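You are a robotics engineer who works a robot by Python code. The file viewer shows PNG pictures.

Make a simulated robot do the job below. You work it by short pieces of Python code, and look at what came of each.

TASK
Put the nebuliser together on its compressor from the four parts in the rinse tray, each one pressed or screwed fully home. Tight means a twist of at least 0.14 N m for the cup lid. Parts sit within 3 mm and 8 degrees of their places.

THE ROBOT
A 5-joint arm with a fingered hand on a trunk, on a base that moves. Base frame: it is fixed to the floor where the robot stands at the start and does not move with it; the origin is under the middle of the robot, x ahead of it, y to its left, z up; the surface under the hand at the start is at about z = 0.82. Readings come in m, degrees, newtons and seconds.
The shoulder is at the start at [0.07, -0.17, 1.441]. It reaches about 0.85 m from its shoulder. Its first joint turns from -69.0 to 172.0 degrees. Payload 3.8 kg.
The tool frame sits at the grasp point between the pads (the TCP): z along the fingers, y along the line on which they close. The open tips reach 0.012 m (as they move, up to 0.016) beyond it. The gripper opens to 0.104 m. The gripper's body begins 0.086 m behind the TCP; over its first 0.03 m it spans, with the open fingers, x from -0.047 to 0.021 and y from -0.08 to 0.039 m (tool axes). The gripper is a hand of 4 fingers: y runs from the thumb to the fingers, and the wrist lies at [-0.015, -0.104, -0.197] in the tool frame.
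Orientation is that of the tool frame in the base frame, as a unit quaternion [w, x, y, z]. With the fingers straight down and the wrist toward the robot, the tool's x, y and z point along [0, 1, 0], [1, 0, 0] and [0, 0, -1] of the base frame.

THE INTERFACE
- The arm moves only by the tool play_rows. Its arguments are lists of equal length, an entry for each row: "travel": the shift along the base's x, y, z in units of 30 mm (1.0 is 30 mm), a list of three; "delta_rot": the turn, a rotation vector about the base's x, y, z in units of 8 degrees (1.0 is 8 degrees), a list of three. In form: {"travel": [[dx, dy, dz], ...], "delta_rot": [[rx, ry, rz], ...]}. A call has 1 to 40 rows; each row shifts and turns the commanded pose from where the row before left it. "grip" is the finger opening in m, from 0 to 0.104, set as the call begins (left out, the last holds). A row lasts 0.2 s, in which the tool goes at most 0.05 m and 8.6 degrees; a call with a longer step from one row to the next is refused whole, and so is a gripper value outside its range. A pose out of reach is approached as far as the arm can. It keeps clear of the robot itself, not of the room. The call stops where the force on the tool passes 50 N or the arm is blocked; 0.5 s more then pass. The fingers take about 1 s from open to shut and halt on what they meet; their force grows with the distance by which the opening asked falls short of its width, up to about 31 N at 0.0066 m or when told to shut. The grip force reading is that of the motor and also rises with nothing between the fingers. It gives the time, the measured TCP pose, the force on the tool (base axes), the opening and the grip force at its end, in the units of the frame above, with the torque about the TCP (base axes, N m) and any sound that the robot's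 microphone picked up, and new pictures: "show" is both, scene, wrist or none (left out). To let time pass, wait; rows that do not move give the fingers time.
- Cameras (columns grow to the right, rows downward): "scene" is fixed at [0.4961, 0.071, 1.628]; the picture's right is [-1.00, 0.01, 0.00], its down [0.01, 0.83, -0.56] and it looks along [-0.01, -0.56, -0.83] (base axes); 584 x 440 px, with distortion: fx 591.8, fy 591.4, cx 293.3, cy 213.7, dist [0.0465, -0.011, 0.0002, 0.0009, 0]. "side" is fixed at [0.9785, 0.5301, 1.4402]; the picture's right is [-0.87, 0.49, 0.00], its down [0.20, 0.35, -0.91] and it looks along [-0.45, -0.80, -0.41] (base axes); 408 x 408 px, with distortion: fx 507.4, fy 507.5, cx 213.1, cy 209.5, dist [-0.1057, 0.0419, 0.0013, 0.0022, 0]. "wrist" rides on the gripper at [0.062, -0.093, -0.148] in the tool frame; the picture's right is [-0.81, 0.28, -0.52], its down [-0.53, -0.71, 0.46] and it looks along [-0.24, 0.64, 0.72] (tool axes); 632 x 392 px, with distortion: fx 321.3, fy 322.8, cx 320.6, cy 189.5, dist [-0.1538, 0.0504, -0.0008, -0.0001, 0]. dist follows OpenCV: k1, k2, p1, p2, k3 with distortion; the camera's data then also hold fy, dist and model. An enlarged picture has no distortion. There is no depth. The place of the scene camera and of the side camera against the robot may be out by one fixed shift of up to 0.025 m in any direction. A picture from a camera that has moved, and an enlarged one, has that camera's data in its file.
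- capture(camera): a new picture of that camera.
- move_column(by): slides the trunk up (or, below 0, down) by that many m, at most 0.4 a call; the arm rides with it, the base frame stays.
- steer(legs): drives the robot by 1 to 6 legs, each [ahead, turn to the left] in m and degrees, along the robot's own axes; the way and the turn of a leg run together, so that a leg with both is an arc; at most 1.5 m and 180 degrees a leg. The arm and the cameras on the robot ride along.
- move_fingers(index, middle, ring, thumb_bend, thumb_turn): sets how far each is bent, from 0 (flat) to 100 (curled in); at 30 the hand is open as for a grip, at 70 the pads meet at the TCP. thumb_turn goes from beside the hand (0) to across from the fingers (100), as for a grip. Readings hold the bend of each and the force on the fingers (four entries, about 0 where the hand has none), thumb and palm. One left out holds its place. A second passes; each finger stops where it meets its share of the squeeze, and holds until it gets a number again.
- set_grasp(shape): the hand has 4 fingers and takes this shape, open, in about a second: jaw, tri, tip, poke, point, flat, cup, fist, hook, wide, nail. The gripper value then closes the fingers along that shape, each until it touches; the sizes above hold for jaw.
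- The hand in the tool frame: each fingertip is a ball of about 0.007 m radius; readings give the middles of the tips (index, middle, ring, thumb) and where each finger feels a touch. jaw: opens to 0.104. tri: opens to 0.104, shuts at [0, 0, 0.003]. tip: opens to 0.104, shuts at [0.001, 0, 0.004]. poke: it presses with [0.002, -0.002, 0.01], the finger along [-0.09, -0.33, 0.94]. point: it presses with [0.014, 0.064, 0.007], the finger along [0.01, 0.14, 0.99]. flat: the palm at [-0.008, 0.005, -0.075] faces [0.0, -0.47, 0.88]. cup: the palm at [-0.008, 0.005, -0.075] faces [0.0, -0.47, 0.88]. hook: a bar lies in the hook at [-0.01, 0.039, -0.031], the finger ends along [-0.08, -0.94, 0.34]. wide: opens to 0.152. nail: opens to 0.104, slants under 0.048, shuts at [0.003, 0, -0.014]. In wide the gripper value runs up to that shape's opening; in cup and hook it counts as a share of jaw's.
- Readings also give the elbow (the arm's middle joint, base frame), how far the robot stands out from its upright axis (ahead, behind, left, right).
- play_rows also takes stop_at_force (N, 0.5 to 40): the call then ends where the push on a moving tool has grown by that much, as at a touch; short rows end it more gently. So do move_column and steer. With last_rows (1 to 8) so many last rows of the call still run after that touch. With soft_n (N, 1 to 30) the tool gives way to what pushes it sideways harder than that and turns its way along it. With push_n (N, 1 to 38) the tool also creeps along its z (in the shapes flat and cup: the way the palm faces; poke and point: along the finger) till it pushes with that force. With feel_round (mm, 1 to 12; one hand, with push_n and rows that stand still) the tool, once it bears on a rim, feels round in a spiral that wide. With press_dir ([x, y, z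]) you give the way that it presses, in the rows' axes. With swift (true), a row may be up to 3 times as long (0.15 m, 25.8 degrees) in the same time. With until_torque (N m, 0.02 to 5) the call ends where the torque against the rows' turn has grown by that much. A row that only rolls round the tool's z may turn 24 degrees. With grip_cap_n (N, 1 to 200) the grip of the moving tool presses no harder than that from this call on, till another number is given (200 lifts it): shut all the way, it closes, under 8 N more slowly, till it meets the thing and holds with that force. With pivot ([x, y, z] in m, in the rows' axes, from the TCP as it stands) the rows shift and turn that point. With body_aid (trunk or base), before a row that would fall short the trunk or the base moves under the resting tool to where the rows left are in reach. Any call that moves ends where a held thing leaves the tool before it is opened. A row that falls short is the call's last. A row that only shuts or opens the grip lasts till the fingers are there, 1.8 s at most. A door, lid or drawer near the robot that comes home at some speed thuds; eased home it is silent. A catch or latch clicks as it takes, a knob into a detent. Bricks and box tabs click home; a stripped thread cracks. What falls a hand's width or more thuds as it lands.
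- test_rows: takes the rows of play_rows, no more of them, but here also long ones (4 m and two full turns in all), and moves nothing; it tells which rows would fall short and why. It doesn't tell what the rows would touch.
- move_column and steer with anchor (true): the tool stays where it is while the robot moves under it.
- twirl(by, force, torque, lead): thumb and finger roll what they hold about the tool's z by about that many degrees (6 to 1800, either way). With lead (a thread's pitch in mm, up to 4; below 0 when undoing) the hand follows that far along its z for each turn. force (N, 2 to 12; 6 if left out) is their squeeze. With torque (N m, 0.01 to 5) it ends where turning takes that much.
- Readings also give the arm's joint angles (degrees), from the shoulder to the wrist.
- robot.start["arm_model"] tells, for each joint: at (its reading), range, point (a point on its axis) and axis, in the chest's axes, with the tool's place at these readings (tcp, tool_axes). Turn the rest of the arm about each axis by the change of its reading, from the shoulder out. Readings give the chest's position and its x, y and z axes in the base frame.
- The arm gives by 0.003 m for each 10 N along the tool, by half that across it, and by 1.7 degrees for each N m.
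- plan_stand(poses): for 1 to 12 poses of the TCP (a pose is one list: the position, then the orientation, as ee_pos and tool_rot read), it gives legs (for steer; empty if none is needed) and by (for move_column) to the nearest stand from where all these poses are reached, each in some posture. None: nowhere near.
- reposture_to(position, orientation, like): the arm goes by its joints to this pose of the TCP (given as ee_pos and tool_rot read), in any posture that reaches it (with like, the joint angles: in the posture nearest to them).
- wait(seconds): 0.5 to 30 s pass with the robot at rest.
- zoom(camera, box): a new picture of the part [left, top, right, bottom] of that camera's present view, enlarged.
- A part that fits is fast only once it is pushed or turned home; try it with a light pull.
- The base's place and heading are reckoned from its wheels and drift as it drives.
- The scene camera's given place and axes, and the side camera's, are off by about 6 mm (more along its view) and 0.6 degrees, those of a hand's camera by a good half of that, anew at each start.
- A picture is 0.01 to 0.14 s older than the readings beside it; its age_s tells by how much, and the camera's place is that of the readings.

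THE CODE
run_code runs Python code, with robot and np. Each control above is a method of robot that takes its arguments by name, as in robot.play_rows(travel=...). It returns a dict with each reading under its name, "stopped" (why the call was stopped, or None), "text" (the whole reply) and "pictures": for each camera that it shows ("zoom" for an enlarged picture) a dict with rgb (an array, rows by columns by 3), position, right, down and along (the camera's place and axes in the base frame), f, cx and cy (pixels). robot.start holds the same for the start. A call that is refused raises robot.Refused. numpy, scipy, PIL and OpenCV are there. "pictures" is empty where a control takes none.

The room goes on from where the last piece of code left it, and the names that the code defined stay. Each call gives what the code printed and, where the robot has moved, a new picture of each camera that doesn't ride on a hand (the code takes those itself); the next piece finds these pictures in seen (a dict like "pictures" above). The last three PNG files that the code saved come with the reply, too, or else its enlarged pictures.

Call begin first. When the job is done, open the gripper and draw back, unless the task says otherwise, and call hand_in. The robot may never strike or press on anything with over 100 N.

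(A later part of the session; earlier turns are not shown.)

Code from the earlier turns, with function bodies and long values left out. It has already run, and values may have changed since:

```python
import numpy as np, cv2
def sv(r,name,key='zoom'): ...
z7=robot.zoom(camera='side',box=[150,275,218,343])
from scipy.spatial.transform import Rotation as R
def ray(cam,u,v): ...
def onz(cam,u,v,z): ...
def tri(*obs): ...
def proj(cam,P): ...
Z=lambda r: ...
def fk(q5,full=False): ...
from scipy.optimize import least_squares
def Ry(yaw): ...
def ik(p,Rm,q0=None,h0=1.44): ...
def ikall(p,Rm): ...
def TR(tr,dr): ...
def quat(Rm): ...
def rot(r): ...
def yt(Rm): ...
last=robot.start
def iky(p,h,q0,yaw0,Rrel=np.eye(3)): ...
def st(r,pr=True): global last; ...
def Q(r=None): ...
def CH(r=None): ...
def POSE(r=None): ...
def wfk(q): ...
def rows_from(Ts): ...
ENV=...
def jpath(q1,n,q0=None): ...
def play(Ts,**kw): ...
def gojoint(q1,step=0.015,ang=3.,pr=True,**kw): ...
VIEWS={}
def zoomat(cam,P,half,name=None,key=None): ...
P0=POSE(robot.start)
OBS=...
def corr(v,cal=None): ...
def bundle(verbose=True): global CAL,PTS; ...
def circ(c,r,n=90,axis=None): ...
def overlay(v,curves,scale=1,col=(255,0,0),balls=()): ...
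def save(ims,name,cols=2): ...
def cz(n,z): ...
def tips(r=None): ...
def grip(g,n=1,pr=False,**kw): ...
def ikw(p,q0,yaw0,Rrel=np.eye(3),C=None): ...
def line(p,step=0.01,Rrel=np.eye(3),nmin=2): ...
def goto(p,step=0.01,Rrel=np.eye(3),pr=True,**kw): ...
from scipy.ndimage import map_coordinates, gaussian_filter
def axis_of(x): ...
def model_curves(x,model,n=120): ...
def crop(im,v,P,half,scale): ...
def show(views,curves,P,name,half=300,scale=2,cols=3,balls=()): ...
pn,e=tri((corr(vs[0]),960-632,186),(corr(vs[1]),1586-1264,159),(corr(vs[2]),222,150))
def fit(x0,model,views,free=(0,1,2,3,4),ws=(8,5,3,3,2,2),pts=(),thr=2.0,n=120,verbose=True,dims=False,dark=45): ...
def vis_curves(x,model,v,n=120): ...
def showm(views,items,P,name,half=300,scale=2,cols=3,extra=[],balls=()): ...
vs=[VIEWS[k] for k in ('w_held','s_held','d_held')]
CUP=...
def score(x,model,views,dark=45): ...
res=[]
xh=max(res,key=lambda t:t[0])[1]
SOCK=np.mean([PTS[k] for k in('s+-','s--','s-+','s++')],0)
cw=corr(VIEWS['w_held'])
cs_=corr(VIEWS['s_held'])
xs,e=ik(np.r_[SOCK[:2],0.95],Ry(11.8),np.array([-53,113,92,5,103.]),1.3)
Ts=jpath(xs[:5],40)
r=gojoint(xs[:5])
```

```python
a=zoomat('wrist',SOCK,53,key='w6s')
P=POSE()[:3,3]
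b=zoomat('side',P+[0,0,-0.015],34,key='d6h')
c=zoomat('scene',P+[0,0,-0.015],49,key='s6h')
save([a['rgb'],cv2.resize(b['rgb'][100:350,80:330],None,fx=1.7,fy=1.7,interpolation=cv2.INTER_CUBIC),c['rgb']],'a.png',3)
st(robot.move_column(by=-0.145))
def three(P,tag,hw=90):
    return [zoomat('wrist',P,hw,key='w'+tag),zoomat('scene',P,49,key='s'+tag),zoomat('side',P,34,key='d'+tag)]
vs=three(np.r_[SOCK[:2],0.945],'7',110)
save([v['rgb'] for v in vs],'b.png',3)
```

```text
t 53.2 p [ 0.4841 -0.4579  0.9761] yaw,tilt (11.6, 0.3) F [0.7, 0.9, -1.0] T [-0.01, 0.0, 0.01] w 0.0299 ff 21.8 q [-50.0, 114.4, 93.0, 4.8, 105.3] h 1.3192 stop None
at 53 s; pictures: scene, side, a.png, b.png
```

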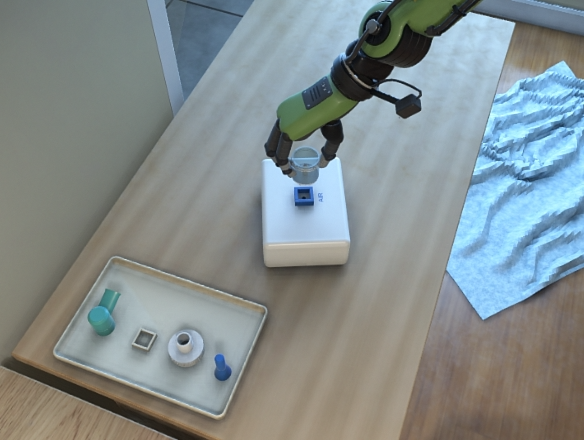

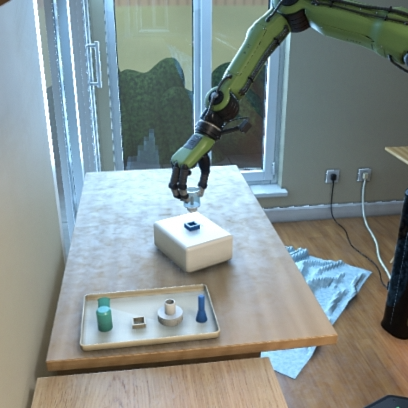

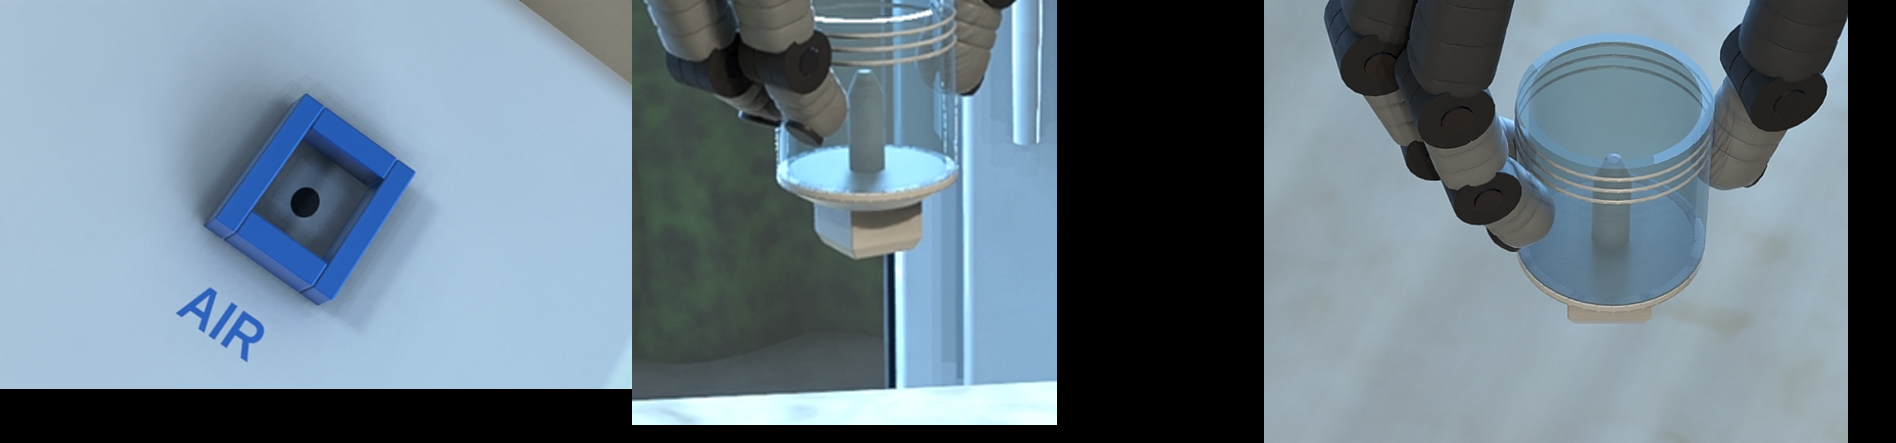

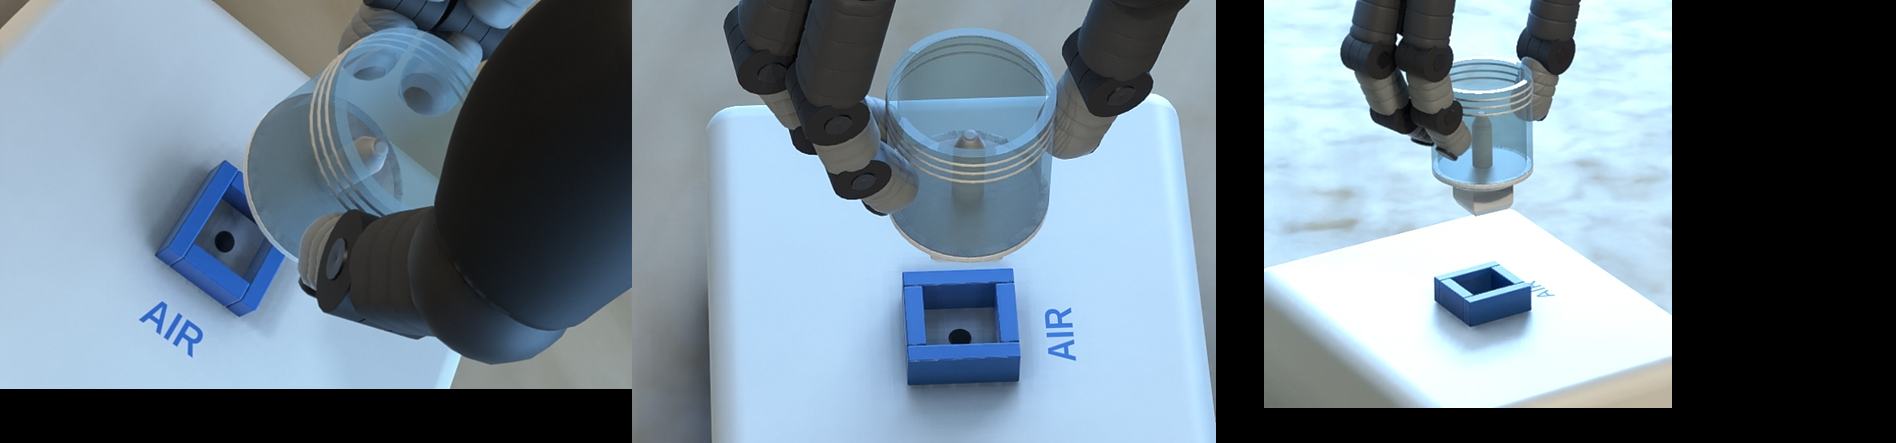

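```python
OBS['s++']+=[('w6s',308,94),('w7',227,160)]
OBS['s+-']+=[('w6s',415,172)]
OBS['s--']+=[('w6s',334,298)]
OBS['s-+']+=[('w6s',215,220),('w7',169,241)]
OBS['hole']=[('w6s',305,202),('w7',225,241),('s7',959-632,338)]
OBS['noz7']=[('w7',380,147),('s7',971-632,134)]
OBS['nozh']=[('w_held',328,186),('s_held',322,159),('d_held',222,151)]
OBS['H++']=[('w_held',107,229),('s_held',326,343),('d_held',193,406)][:2]
bundle()
SOCK=np.mean([PTS[k] for k in('s+-','s--','s-+','s++')],0); print(SOCK)
def fitcup(vs,x0,pts=()):
    res=[]
    for d in ([0,0,0,0,0],[0,0,0,.03,0],[0,0,0,-.03,0],[0,0,0,0,.03],[0,0,0,0,-.03],[0,0,.001,0,0],[0,0,-.001,0,0]):
        d=np.array(d,float); d[:2]+=d[3:]*0.016
        x=fit(np.array(x0)+d,CUP,vs,ws=(5,3,2,2),pts=pts,verbose=False,n=80); s=score(x,CUP,vs); res.append((sum(s),x,s))
    b=max(res,key=lambda t:t[0]); print('cup',b[1][:3],np.degrees(b[1][3:]).round(1),b[2]); return b[1]
xh=fitcup(vs,np.r_[PTS['noz7']+[0,0,0.0161],0,0],pts=[(0,-0.0161,380,147),(1,-0.0161,339,134)])
def square(c,half,yaw,axis=None,n=12):
    k=np.array([[1,1],[-1,1],[-1,-1],[1,-1],[1,1]])*half; P=np.concatenate([np.linspace(a,b,n) for a,b in zip(k[:-1],k[1:])]); P=np.c_[P,np.zeros(len(P))]@R.from_euler('z',yaw,degrees=True).as_matrix().T
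    if axis is not None: P=P@R.from_rotvec([-axis[1],axis[0],0]).as_matrix().T
    return P+c
a=axis_of(xh); peg=xh[:3]-a*0.0568; print('peg',peg,'TCP',POSE()[:3,3])
ex=[square(SOCK,0.0143,3.3),square(SOCK,0.0093,3.3),square(peg+a*0.002,0.009,3.3,a),square(peg+a*0.012,0.009,3.3,a)]
showm(vs,[(xh,CUP)],np.r_[SOCK[:2],0.935],'a.png',380,3,2,extra=ex)
showm([VIEWS['w6s']],[],SOCK,'b.png',300,2,2,extra=ex[:2])
```

```text
{'wrist': array([ 0.047 ,  0.005 ,  0.0037,  0.0813, -0.0108,  0.0335]), 'scene': array([ 0.1085, -0.1164,  0.0856, -0.1078, -0.1941, -0.002 ]), 'side': array([-0.0369,  0.4663,  0.1764,  0.401 , -0.0938,  0.4078])} sig wrist [0.0023 0.0019 0.0024 0.0029 0.0027 0.0023]
dp [[-0.0044  0.0079  0.0066]
 [ 0.0018 -0.0071  0.0007]
 [ 0.006   0.0022  0.0013]
 [ 0.0066 -0.0035 -0.0041]
 [-0.0067 -0.0028 -0.0001]
 [-0.0032  0.0035 -0.0037]]
noz [ 0.7719 -0.3001  0.8366] [0.0016 0.0023 0.0034]
lid [ 0.6416 -0.2618  0.9545] [0.0015 0.0021 0.0031]
baf [ 0.6005 -0.2397  0.9573] [0.0015 0.0021 0.0032]
mouth [ 0.8263 -0.3174  0.8605] [0.0018 0.0023 0.0034]
s+- [ 0.5394 -0.4901  0.9274] [0.0018 0.002  0.0031]
s-- [ 0.5128 -0.4931  0.9214] [0.0018 0.002  0.0031]
s-+ [ 0.5116 -0.4649  0.9197] [0.0018 0.0019 0.0031]
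s++ [ 0.5389 -0.4627  0.9243] [0.0017 0.0019 0.0031]
h-+ [ 0.7696 -0.2811  0.7937] [0.0017 0.0024 0.0036]
h-- [ 0.686  -0.2798  0.9079] [0.0015 0.0021 0.0032]
hole [ 0.5262 -0.4771  0.9121] [0.0017 0.002  0.0032]
noz7 [ 0.5126 -0.4789  1.0023] [0.0018 0.0018 0.0031]
nozh [ 0.7583 -0.3128  0.8782] [0.0016 0.0022 0.0033]
H++ [  79182.181   -43223.4011 -161598.1213] [9.7202e+09 5.3060e+09 1.9838e+10]
[('noz', 's1', [-21.9, 4.1]), ('noz', 'd6', [-4.4, -7.9]), ('noz', 'w1', [24.6, -16.7]), ('noz', 'w2cup', [-5.7, 13.0]), ('noz', 'w2mouth', [-5.7, 12.5]), ('lid', 's2', [30.4, -9.3]), ('lid', 'd7', [33.2, 41.3]), ('lid', 'w2lid', [10.2, -23.7]), ('lid', 'w1', [-10.1, 22.8]), ('lid', 'w0tray', [5.9, -37.2]), ('baf', 's2', [0.7, -6.6]), ('baf', 'd7', [-11.0, 2.9]), ('baf', 'w2baf', [-4.4, 2.2]), ('mouth', 's1', [-10.1, -4.4]), ('mouth', 'd6', [-21.5, -12.3]), ('mouth', 'w2mouth', [-13.8, 23.8]), ('s+-', 's4', [1.0, -9.4]), ('s+-', 'w0sock', [-6.2, -3.8]), ('s+-', 'd5', [0.7, 6.5]), ('s--', 's4', [8.0, -5.2]), ('s--', 'w0sock', [-2.9, -8.0]), ('s--', 'd5', [-1.1, 11.2]), ('s-+', 's4', [-3.0, 15.8]), ('s-+', 'w0sock', [1.1, 12.0]), ('s-+', 'd5', [0.0, -21.3]), ('s-+', 'w6s', [5.0, -2.1]), ('s-+', 'w7', [6.8, -1.5]), ('s++', 's4', [-11.5, 11.4]), ('s++', 'w0sock', [0.3, 14.9]), ('s++', 'd5', [-1.1, -22.5]), ('s++', 'w7', [4.7, -4.6]), ('h-+', 'w2cup', [15.7, -11.9]), ('h-+', 'd6', [36.3, 3.7]), ('h-+', 's1', [-18.3, 0.4]), ('hole', 'w6s', [1.3, 2.4]), ('hole', 'w7', [5.3, -5.5]), ('hole', 's7', [4.7, 4.4]), ('noz7', 'w7', [-10.4, 1.5]), ('noz7', 's7', [-6.0, -9.3]), ('nozh', 'w_held', [-7.6, 4.6]), ('nozh', 's_held', [16.7, 6.2]), ('nozh', 'd_held', [-31.7, -5.2]), ('H++', 'w_held', [-3.7, -12.6]), ('H++', 's_held', [3.5, -1.4])] 7039.482961838618
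[ 0.5257 -0.4777  0.9232]
cup [ 0.5119 -0.4792  1.0185] [-3.7  0.3] [771, 1314, 817]
peg [ 0.5155 -0.4795  0.9618] TCP [ 0.4841 -0.4579  0.9761]
at 53 s; pictures: a.png, b.png
```

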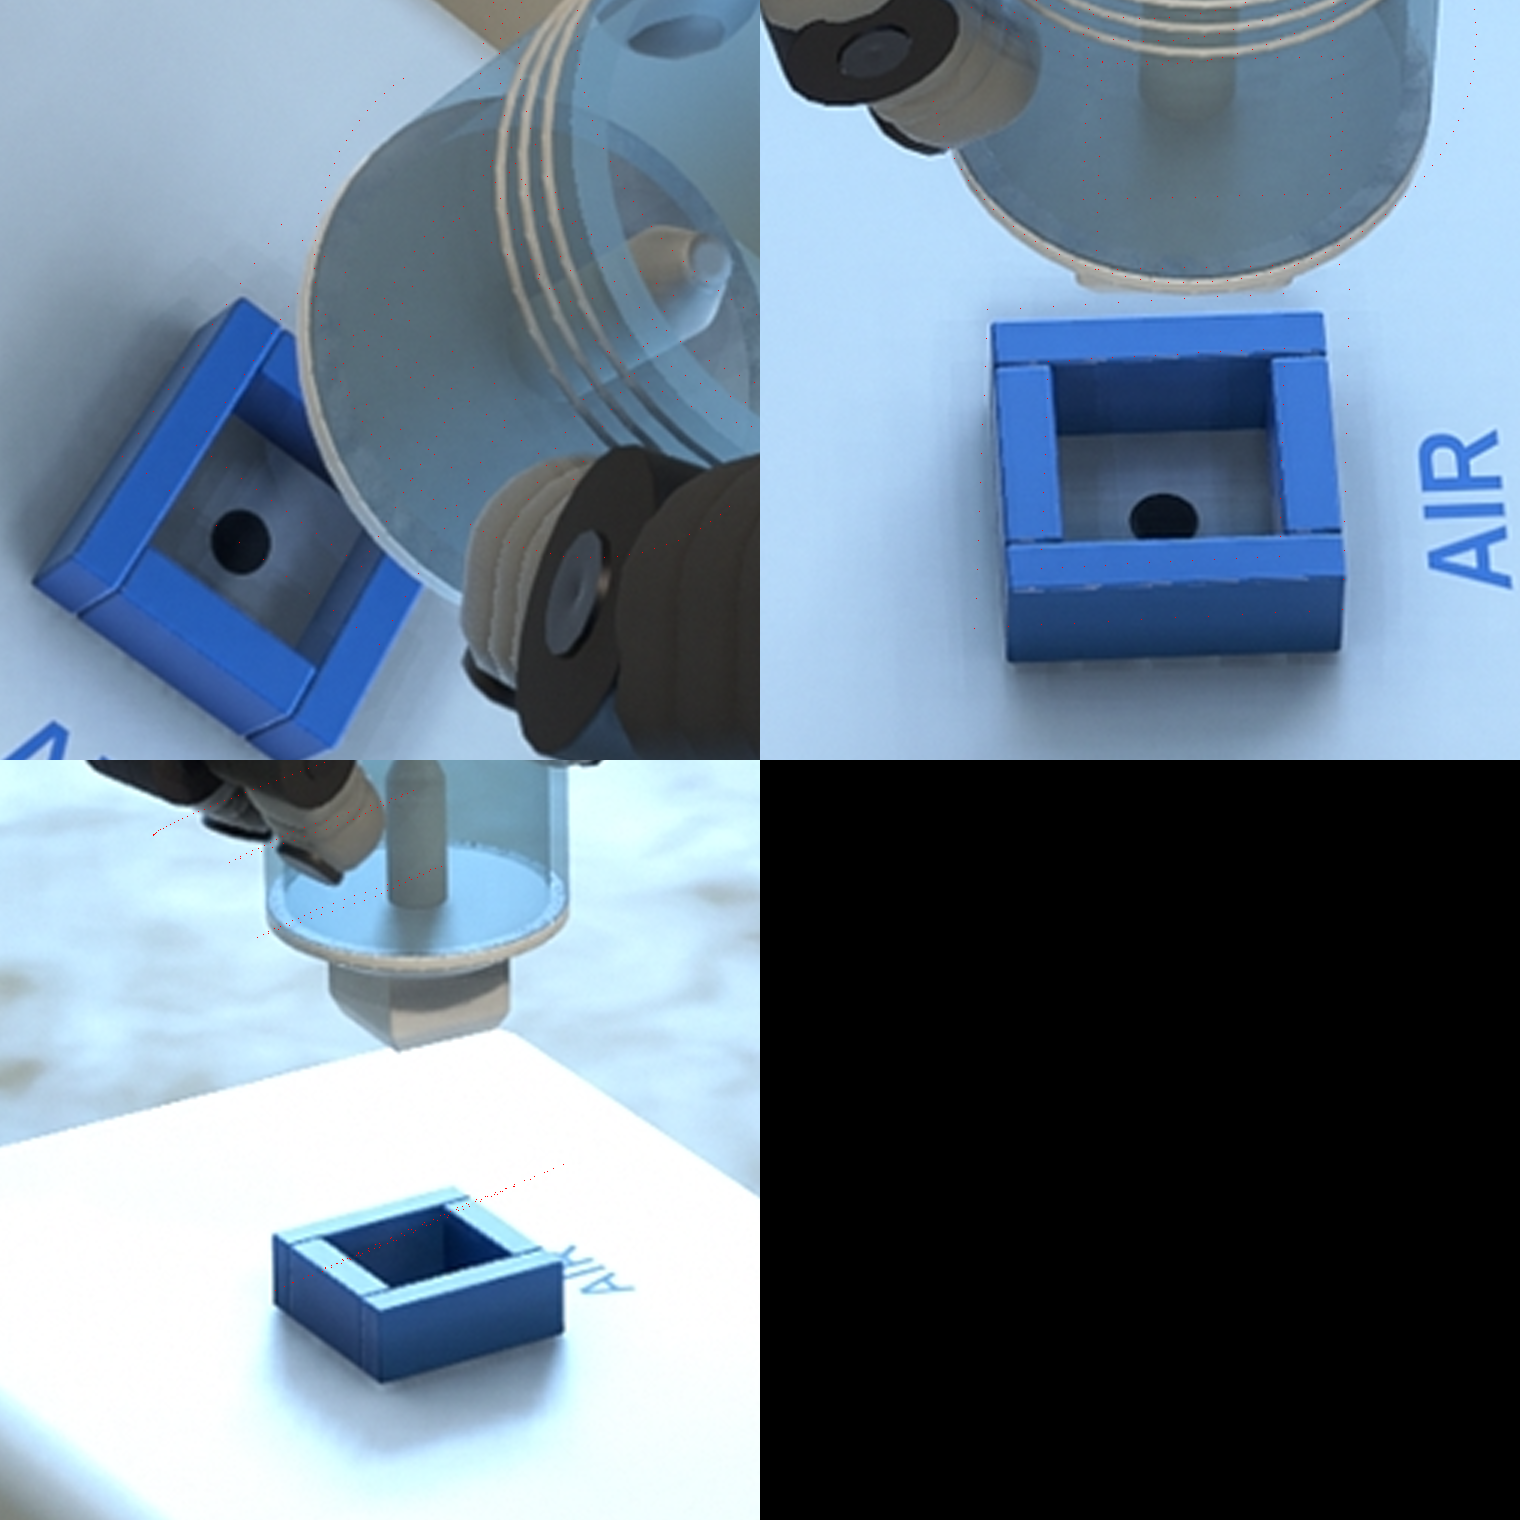

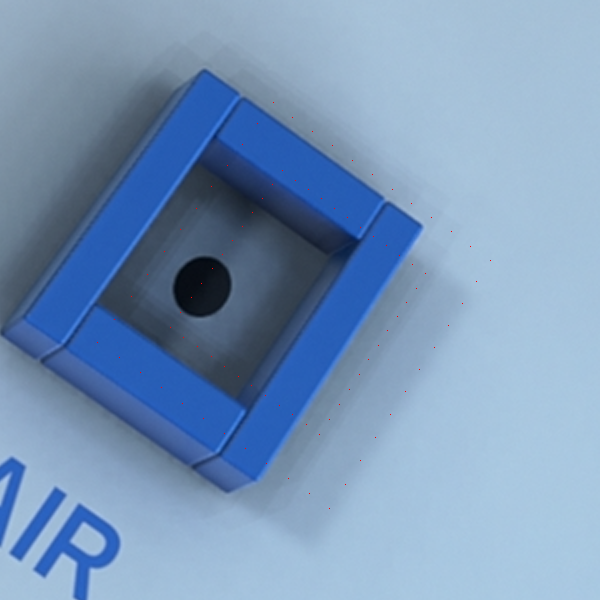

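```python
VIEWS['d7n']=VIEWS['d7']; VIEWS['d7']=dict(Z(z7),pose=P0,cam='side')
CAL={'wrist':np.zeros(6),'scene':np.zeros(6),'side':np.zeros(6)}
bundle()
SOCK=np.mean([PTS[k] for k in('s+-','s--','s-+','s++')],0); print(SOCK)
vs=[VIEWS[k] for k in('w7','s7','d7n')]
xh=fitcup(vs,np.r_[PTS['noz7']+[0,0,0.0161],0,0],pts=[(0,-0.0161,380,147),(1,-0.0161,339,134)])
a=axis_of(xh); peg=xh[:3]-a*0.0568; print('peg',peg,'TCP',POSE()[:3,3])
ex=[square(SOCK,0.0143,3.3),square(SOCK,0.0093,3.3),square(peg+a*0.002,0.009,3.3,a),square(peg+a*0.012,0.009,3.3,a)]
showm(vs,[(xh,CUP)],np.r_[SOCK[:2],0.935],'a.png',380,3,2,extra=ex)
```

```text
{'wrist': array([-0.001 ,  0.0017, -0.0017,  0.0038,  0.0012, -0.0012]), 'scene': array([-0.0028,  0.0014, -0.0095, -0.0028, -0.004 , -0.0211]), 'side': array([-0.0029, -0.    ,  0.0098, -0.0069, -0.0001, -0.0021])} sig wrist [0.0022 0.002  0.0024 0.0026 0.0027 0.0023]
dp [[-0.      0.0007 -0.0002]
 [ 0.0004  0.      0.0001]
 [-0.0003 -0.0006  0.0001]
 [ 0.     -0.      0.0001]
 [ 0.      0.      0.0001]
 [-0.     -0.0001 -0.0002]]
noz [ 0.707  -0.2478  0.8668] [0.0015 0.0017 0.0033]
lid [ 0.6455 -0.2355  0.8662] [0.0015 0.0017 0.0032]
baf [ 0.5926 -0.204   0.8811] [0.0016 0.0018 0.0032]
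mouth [ 0.7681 -0.2692  0.8692] [0.0016 0.0017 0.0033]
s+- [ 0.4963 -0.4711  0.9016] [0.0017 0.0016 0.0031]
s-- [ 0.4679 -0.4731  0.9004] [0.0017 0.0017 0.0031]
s-+ [ 0.4658 -0.4444  0.9019] [0.0017 0.0016 0.0031]
s++ [ 0.4944 -0.443   0.9019] [0.0016 0.0016 0.0031]
h-+ [ 0.6996 -0.2314  0.8267] [0.0016 0.0017 0.0034]
h-- [ 0.6913 -0.2564  0.8261] [0.0015 0.0017 0.0033]
hole [ 0.4812 -0.4579  0.8904] [0.0017 0.0016 0.0032]
noz7 [ 0.4803 -0.4576  0.9747] [0.0017 0.0016 0.0031]
nozh [ 0.7056 -0.2466  0.9256] [0.0015 0.0017 0.0033]
H++ [ 0.7225 -0.2395  0.8377] [0.0024 0.0026 0.0068]
[('s-+', 'w6s', [0.9, -2.4]), ('s-+', 'w7', [0.5, 3.1])] 19.987661953193314
[ 0.4811 -0.4579  0.9015]
cup [ 0.4804 -0.457   0.9913] [ 0.5 -0.9] [1665, 3963, 3120]
peg [ 0.4799 -0.4561  0.9345] TCP [ 0.4841 -0.4579  0.9761]
at 53 s; pictures: a.png
```

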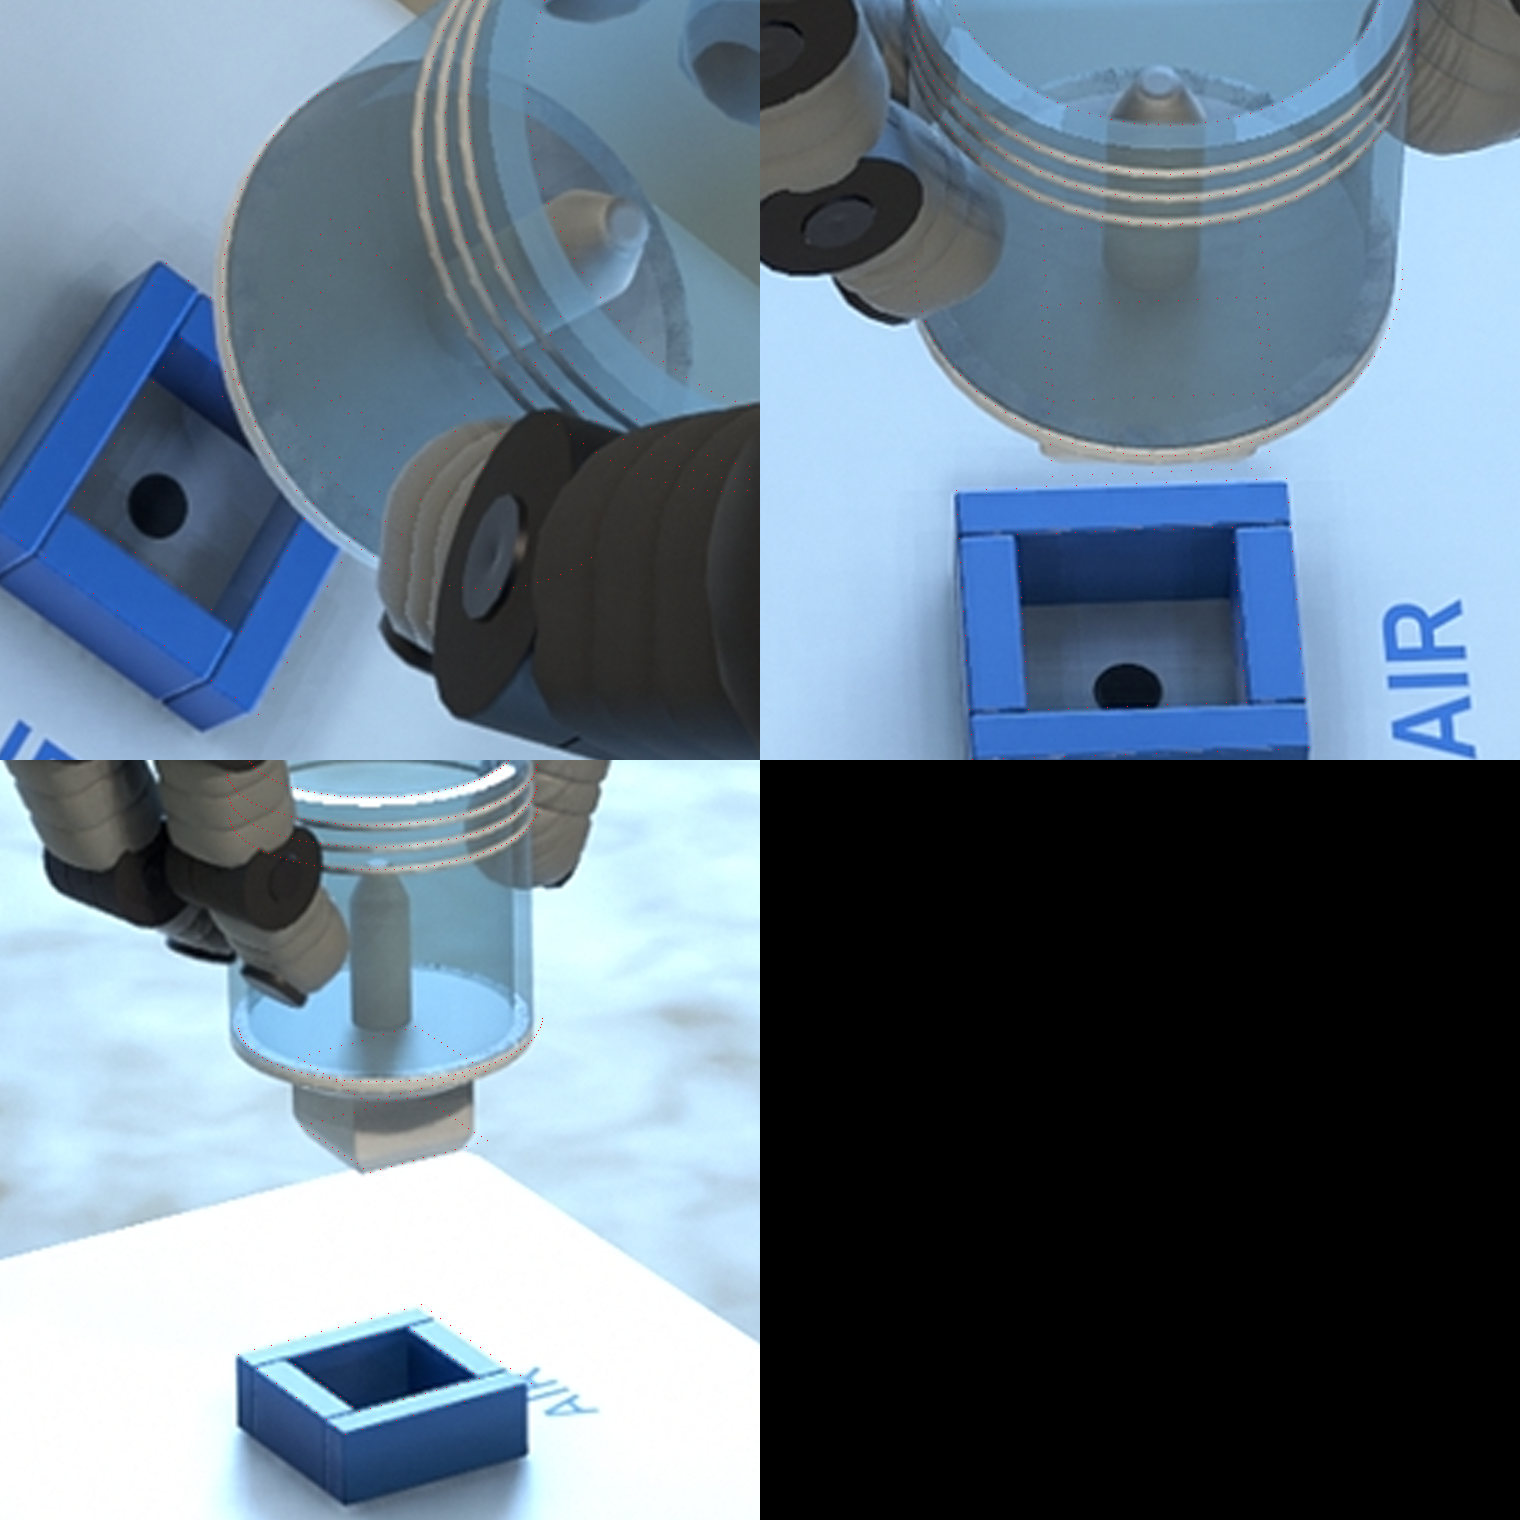

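```python
KNOWN={'noz7':(VIEWS['w7']['pose']@[0,0,0.001,1])[:3],'nozh':(VIEWS['w_held']['pose']@[0,0,0.001,1])[:3]}
def bundle(verbose=True):
    global CAL,PTS
    names=list(OBS); X0=[tri(*[(corr(VIEWS[k]),u,v) for k,u,v in OBS[n]])[0] for n in names]
    wp=sorted({tuple(np.round(VIEWS[k]['position'],4)) for n in names for k,_,_ in OBS[n] if VIEWS[k]['cam']=='wrist'})
    def res(x,det=False):
        cal={'wrist':x[:6],'scene':x[6:12],'side':x[12:18]}; dp=x[18:18+3*len(wp)].reshape(-1,3); X=x[18+3*len(wp):].reshape(-1,3)
        out=[];D=[];cc={}
        for n,P in zip(names,X):
            for k,u,v in OBS[n]:
                if k not in cc:
                    c=corr(VIEWS[k],cal)
                    if c['cam']=='wrist': c['position']=c['position']+dp[wp.index(tuple(np.round(VIEWS[k]['position'],4)))]
                    cc[k]=c
                e=proj(cc[k],P)[0]-[u,v]; out+=list(e/1.5); D.append((n,k,e.round(1).tolist()))
            if n in KNOWN: out+=list((P-KNOWN[n])/[0.0008,0.0008,0.004])
        out+=list(x[:3]/0.003)+list(x[3:6]/0.005)+list(x[6:9]/0.015)+list(x[9:12]/0.01)+list(x[12:15]/0.015)+list(x[15:18]/0.01)+list(dp.ravel()/0.0006)
        return D if det else np.array(out)
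    s=least_squares(res,np.r_[CAL['wrist'],CAL['scene'],CAL['side'],np.zeros(3*len(wp)),np.ravel(X0)],x_scale=1e-3)
    x=s.x; CAL={'wrist':x[:6],'scene':x[6:12],'side':x[12:18]}; PTS=dict(zip(names,x[18+3*len(wp):].reshape(-1,3)))
    if verbose:
        print(CAL); print({n:PTS[n].round(4).tolist() for n in names})
        print([d for d in res(x,True) if np.abs(d[2]).max()>2],s.cost)
OBS['s-+']=[o for o in OBS['s-+'] if o[0]!='w7']
bundle()
SOCK=np.mean([PTS[k] for k in('s+-','s--','s-+','s++')],0); print('SOCK',SOCK)
xh=fitcup(vs,np.r_[PTS['noz7']+[0,0,0.0161],0,0],pts=[(0,-0.0161,380,147),(1,-0.0161,339,134)])
peg=xh[:3]-axis_of(xh)*0.0568; print('peg',peg)
d=SOCK-peg; print(d)
def nudge(d,dyaw=0.,n=3,dtilt=(0,0),**kw):
    """small relative move; yaw follows the manifold"""
    q=Q(); T=wfk(q); y0=yt(T[:3,:3])[0]
    x0,_=ikw(T[:3,3],q,y0); x1,e=ikw(T[:3,3]+d,x0[:5],x0[5]); dy=x1[5]-x0[5]+dyaw
    print('nudge',np.array(d),'dyaw',round(dy,2))
    return st(robot.play_rows(travel=[(np.array(d)/0.03/n).tolist()]*n,delta_rot=[[dtilt[0]/8/n,dtilt[1]/8/n,dy/8/n]]*n,**kw))
nudge([d[0],d[1],0])
st(robot.move_column(by=-0.026,stop_at_force=3)); print(last['trunk travel left (down, up)'])
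vs=three(np.r_[SOCK[:2],0.925],'8',100)
xh=fitcup(vs,xh+np.r_[POSE()[:3,3]-VIEWS['w7']['pose'][:3,3],0,0])
a=axis_of(xh); peg=xh[:3]-a*0.0568; print('peg',peg,'TCP',POSE()[:3,3],'err',SOCK-peg)
ex=[square(SOCK,0.0143,3.3),square(SOCK,0.0093,3.3),square(peg+a*0.003,0.009,3.3,a)]
showm(vs,[(xh,CUP)],np.r_[SOCK[:2],0.92],'a.png',320,3,3,extra=ex)
```

```text
{'wrist': array([ 0.0003, -0.0004,  0.0014,  0.0021,  0.0023, -0.0008]), 'scene': array([-0.0067,  0.0006, -0.0062, -0.0031, -0.0035, -0.0201]), 'side': array([-0.008 ,  0.0004,  0.0105, -0.0072,  0.0012, -0.0022])}
{'noz': [0.7102, -0.2499, 0.866], 'lid': [0.6487, -0.2374, 0.8656], 'baf': [0.5959, -0.2059, 0.8804], 'mouth': [0.7712, -0.2713, 0.8684], 's+-': [0.4997, -0.4721, 0.9012], 's--': [0.4713, -0.474, 0.9], 's-+': [0.4692, -0.4454, 0.9014], 's++': [0.4979, -0.4439, 0.9015], 'h-+': [0.7028, -0.2334, 0.8259], 'h--': [0.6943, -0.2583, 0.8258], 'hole': [0.4846, -0.4585, 0.8905], 'noz7': [0.4838, -0.4578, 0.9749], 'nozh': [0.7089, -0.2486, 0.9248], 'H++': [0.7256, -0.2415, 0.837]}
[] 18.60897335545277
SOCK [ 0.4845 -0.4588  0.901 ]
cup [ 0.4839 -0.4581  0.9907] [ 0.4 -0.8] [834, 4022, 3146]
peg [ 0.4835 -0.4573  0.9339]
[ 0.001  -0.0015 -0.0328]
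nudge [ 0.001  -0.0015  0.    ] dyaw -0.83
t 54.0 p [ 0.4846 -0.4572  0.9755] yaw,tilt (10.9, 0.3) F [0.5, 0.0, 0.9] T [0.03, 0.02, 0.0] w 0.0299 ff 22.4 q [-50.2, 114.6, 92.9, 4.3, 106.2] h 1.3192 stop None
t 56.2 p [ 0.4851 -0.4582  0.9484] yaw,tilt (10.7, 0.4) F [0.0, -0.2, -0.4] T [0.01, -0.03, -0.02] w 0.0299 ff 21.5 q [-50.3, 114.5, 92.9, 4.2, 106.2] h 1.2927 stop None
[-0.746, 0.194]
cup [ 0.4846 -0.4586  0.9631] [-0.1  0.2] [873, 2953, 1606]
peg [ 0.4847 -0.4588  0.9063] TCP [ 0.4851 -0.4582  0.9484] err [-0.0002 -0.     -0.0053]
at 56 s; pictures: scene, side, a.png
```

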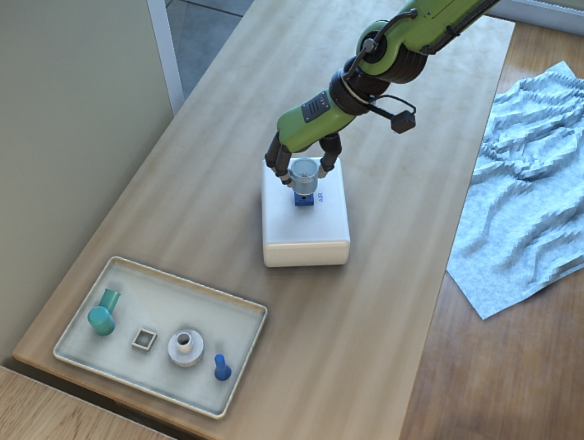

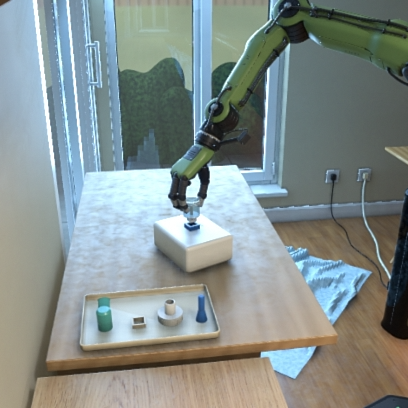

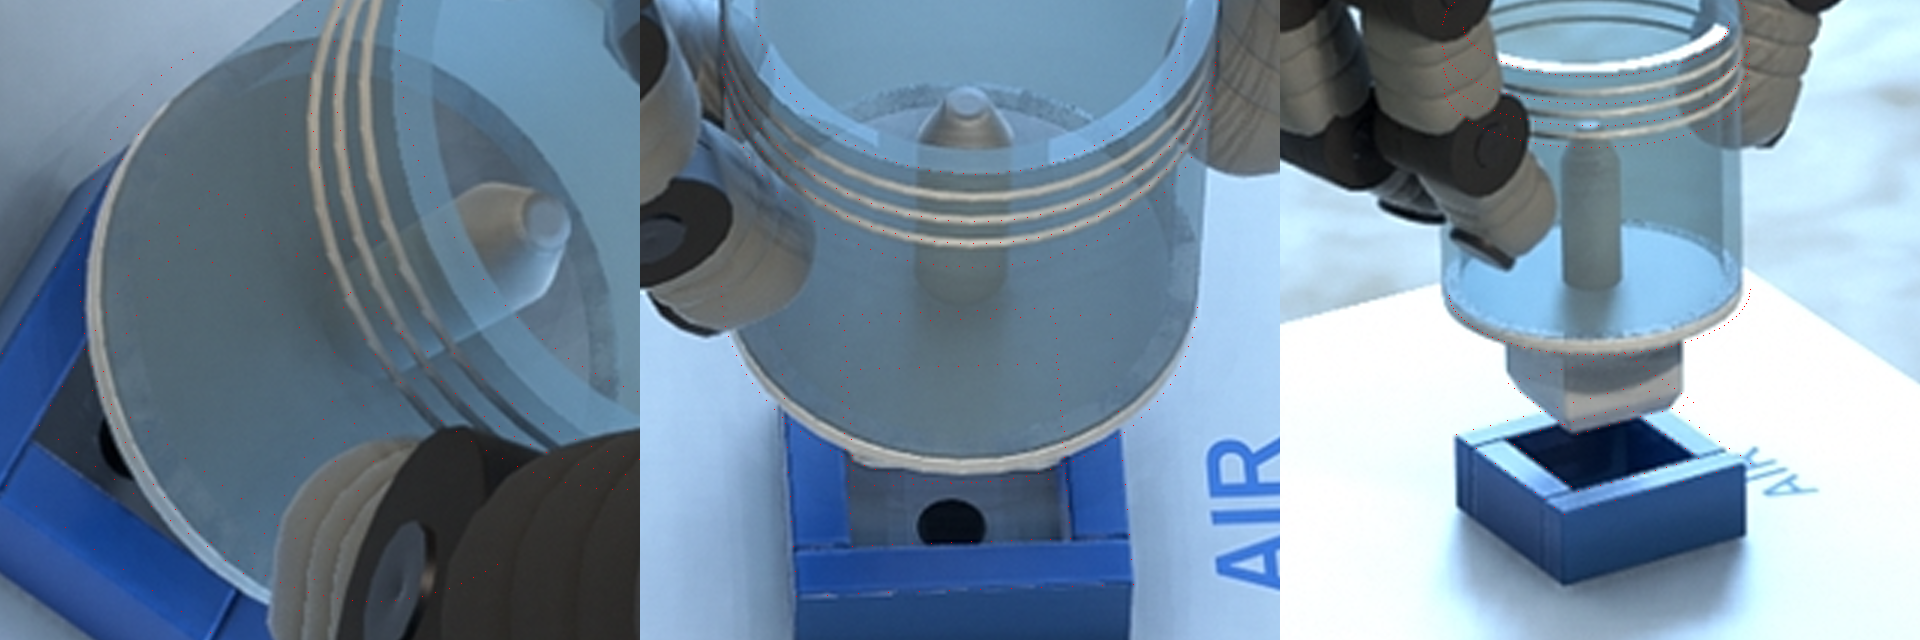

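```python
def mf(pr=True):
    r=st(robot.wait(seconds=0.5),False)
    if pr: print('   meanF',r['mean force'],'T',r['wrist_torque'],'p',np.array(r['ee_pos']),'yt',yt(rot(r)),'h',r['chest position'][2],'w',r['gripper_width'])
    return np.array(r['mean force'])
nudge([0,0,0.002]); mf()
st(robot.move_column(by=-0.014,stop_at_force=6)); mf()
vs=three(np.r_[SOCK[:2],0.92],'9',100)
showm(vs,[],np.r_[SOCK[:2],0.92],'a.png',320,2,3)
```

```text
nudge [0.    0.    0.002] dyaw 1.63
t 57.1 p [ 0.4855 -0.4576  0.9514] yaw,tilt (12.3, 0.4) F [-0.2, -0.9, -0.2] T [0.01, 0.02, -0.02] w 0.0299 ff 21.9 q [-50.0, 114.5, 92.4, 5.8, 104.8] h 1.2928 stop None
   meanF [0.26, -0.18, -0.26] T [0.0, -0.03, -0.03] p [ 0.4855 -0.4576  0.9514] yt (12.3, 0.4) h 1.2928 w 0.0299
t 59.0 p [ 0.4851 -0.4572  0.9377] yaw,tilt (12.3, 0.3) F [-2.5, 0.3, 1.5] T [0.04, 0.12, 0.05] w 0.0298 ff 22.9 q [-50.0, 114.7, 92.3, 6.0, 105.0] h 1.2793 stop None
   meanF [-1.28, 0.18, 0.16] T [0.02, 0.02, 0.03] p [ 0.4851 -0.4573  0.9379] yt (12.3, 0.3) h 1.2795 w 0.0298
at 60 s; pictures: scene, side, a.png
```

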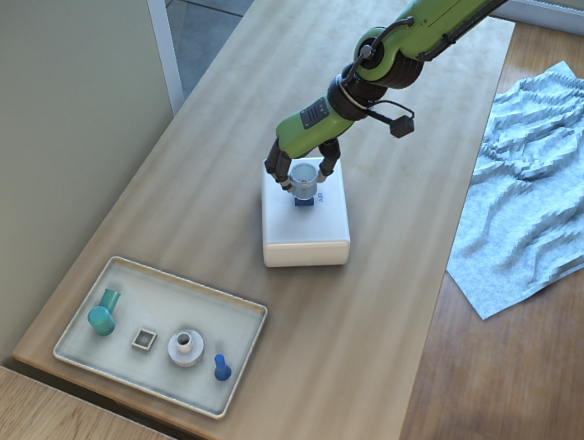

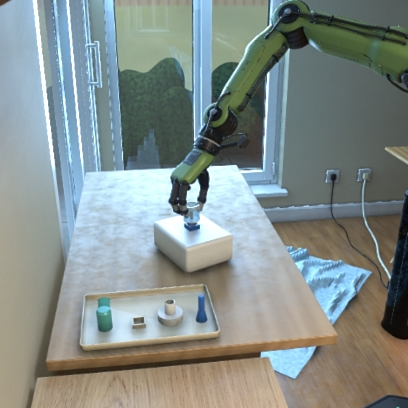

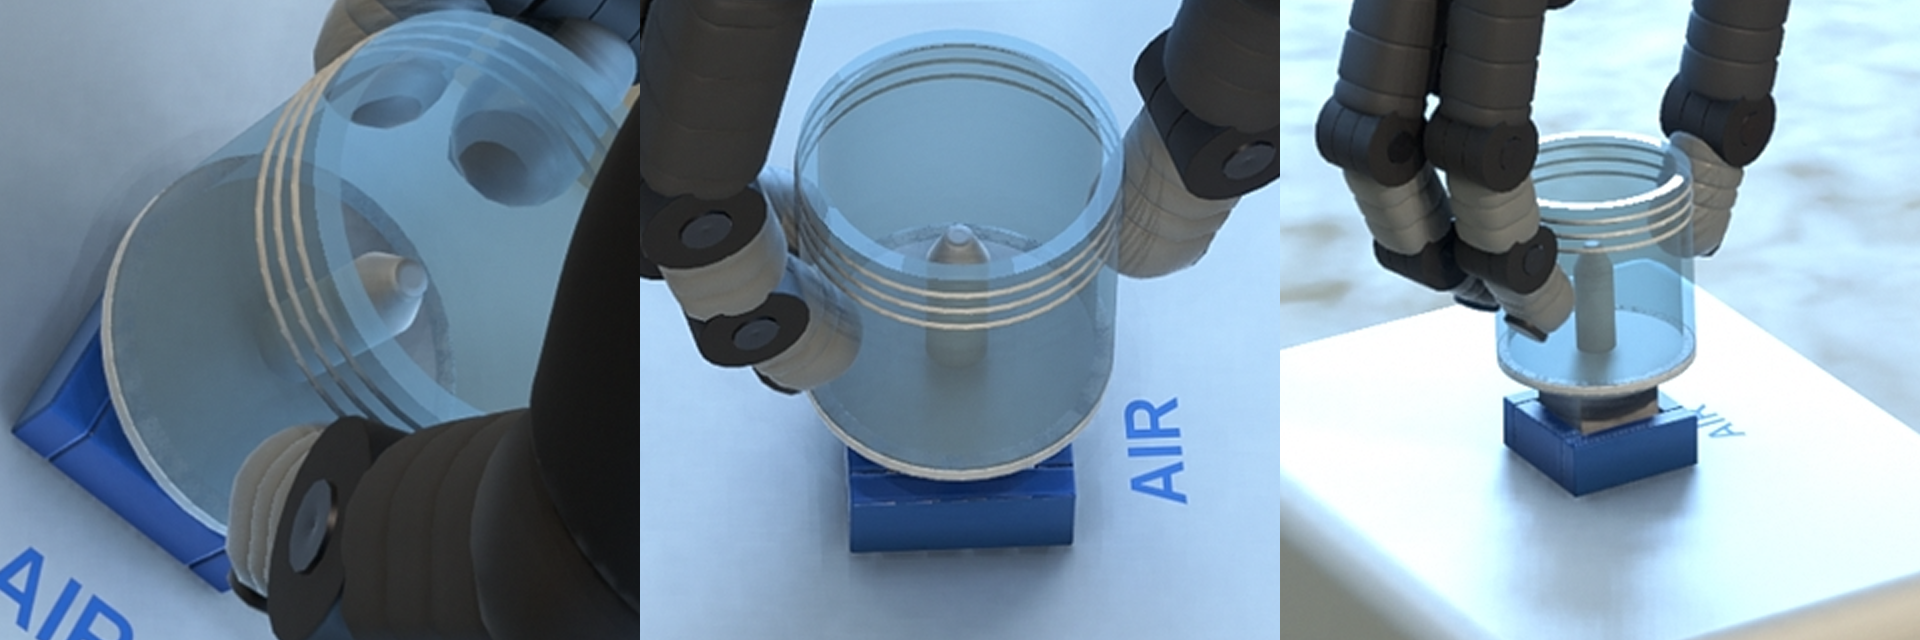

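```python
r=st(robot.move_column(by=-0.012,stop_at_force=14)); print(r['text']); mf()
vs=three(np.r_[SOCK[:2],0.92],'10',100)
xh=fitcup(vs[1:],np.r_[SOCK[:2],0.9475,0,0])
showm(vs,[(xh,CUP)],np.r_[SOCK[:2],0.92],'a.png',320,2,3)
```

```text
t 61.1 p [ 0.4867 -0.4555  0.9308] yaw,tilt (12.5, 0.3) F [-5.0, 0.4, 4.1] T [-0.01, 0.08, 0.02] w 0.03 ff 22.1 q [-50.0, 115.0, 92.2, 6.2, 105.3] h 1.2696 stop the force on the tool changed by as much as was asked; the commanded pose is now the measured one
   !! heard: snap
time_s: 61.1
ee_pos: [0.4867, -0.4555, 0.9308]
tool_rot: [0.002, 0.626, 0.78, 0.002]
wrist_force: [-5.0, 0.4, 4.1]
wrist_torque: [-0.01, 0.08, 0.02]
gripper_width: 0.03
finger_force: 22.1
shape: tri
bend: [60.0, 60.0, 100.0, 56.0, 100.0]
finger forces: [11.2, 12.6, 0.1, 0.1, 23.2, 0.0]
fingertips: [[0.008, 0.0201, 0.0041], [-0.0084, 0.0217, 0.0029], [-0.024, -0.0039, -0.0658], [0.0007, -0.0249, 0.0026]]
touch: [[0.0068, 0.0169, 0.0039], [-0.0058, 0.0182, 0.0056], -, [-0.0002, -0.021, 0.0033]]
joint angles: [-50.0, 115.0, 0.0, 92.2, 0.0, 6.2, 105.3]
elbow: [0.198, -0.4799, 1.3414]
trunk travel left (down, up): [-0.722, 0.218]
robot x, y, heading: [0.0004, 0.0026, -0.0]
stands out: [0.548, 0.272, 0.309, 0.562]
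chest position: [-0.0002, 0.001, 1.2696]
chest axes: [[1.0, -0.0003, 0.0013], [0.0003, 1.0, -0.0004], [-0.0013, 0.0004, 1.0]]
heard: snap
stopped: the force on the tool changed by as much as was asked; the commanded pose is now the measured one
   meanF [-5.49, 0.97, 5.65] T [0.0, 0.0, -0.03] p [ 0.4868 -0.4559  0.9309] yt (12.3, 0.4) h 1.2695 w 0.0296
cup [ 0.4845 -0.4584  0.9466] [ 0.  -0.3] [4493, 3288]
at 62 s; pictures: scene, side, a.png
```

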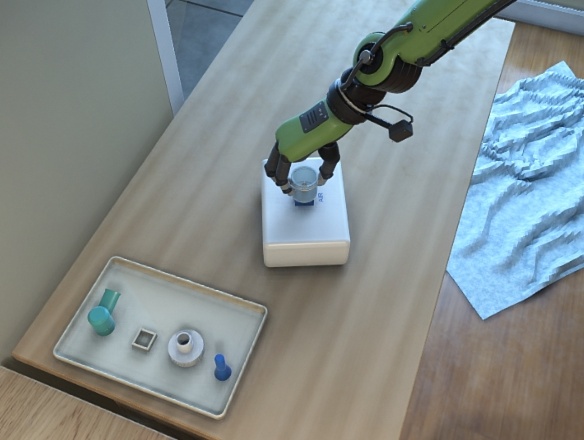

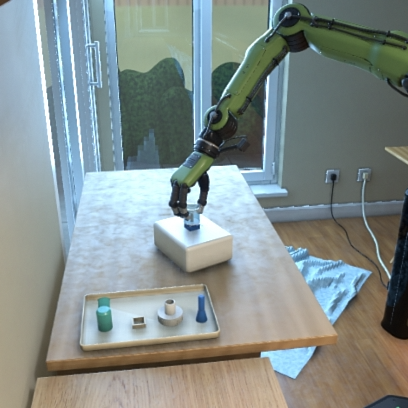

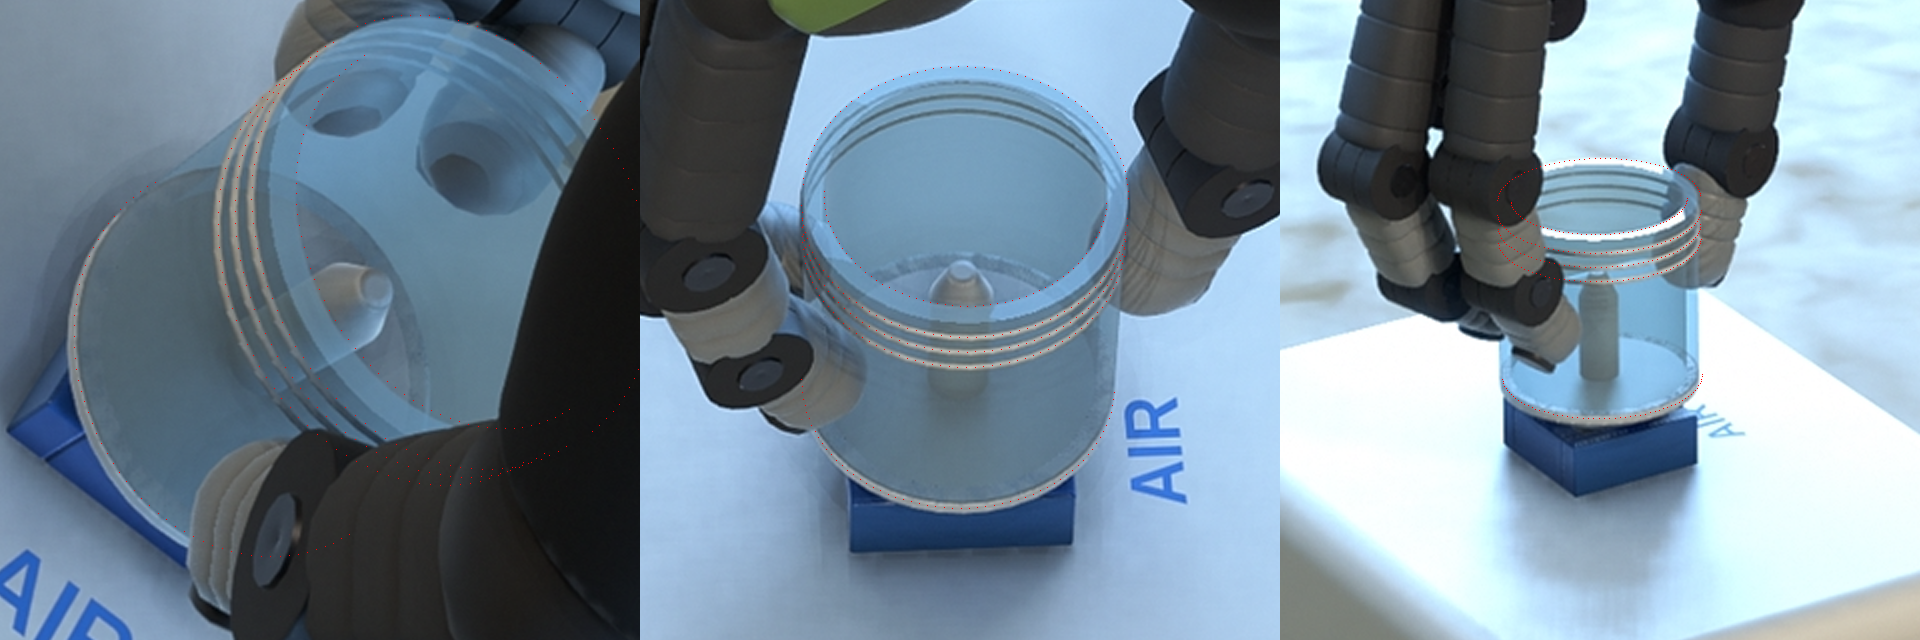

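```python
for i in range(4):
    st(robot.move_column(by=0.002,stop_at_force=6),False); F=mf()
    if F[2]<-2: break
vs=three(np.r_[SOCK[:2],0.92],'11',100)
xh=fitcup(vs[1:],np.r_[SOCK[:2],0.9466,0,0])
```

```text
meanF [-6.45, -0.08, 3.56] T [-0.04, 0.04, -0.05] p [ 0.4869 -0.4558  0.9311] yt (12.5, 0.4) h 1.2695 w 0.0295
   meanF [-1.65, -1.75, 0.42] T [-0.01, 0.0, 0.0] p [ 0.4853 -0.4574  0.932 ] yt (12.3, 0.4) h 1.2733 w 0.0286
   meanF [-2.73, -0.23, -3.67] T [-0.03, 0.01, -0.05] p [ 0.4853 -0.4576  0.9323] yt (12.5, 0.3) h 1.2733 w 0.0286
cup [ 0.4845 -0.4584  0.9467] [-0.  -0.3] [4410, 3227]
at 65 s; pictures: scene, side, 157_zoom.png, 158_zoom.png, 159_zoom.png
```

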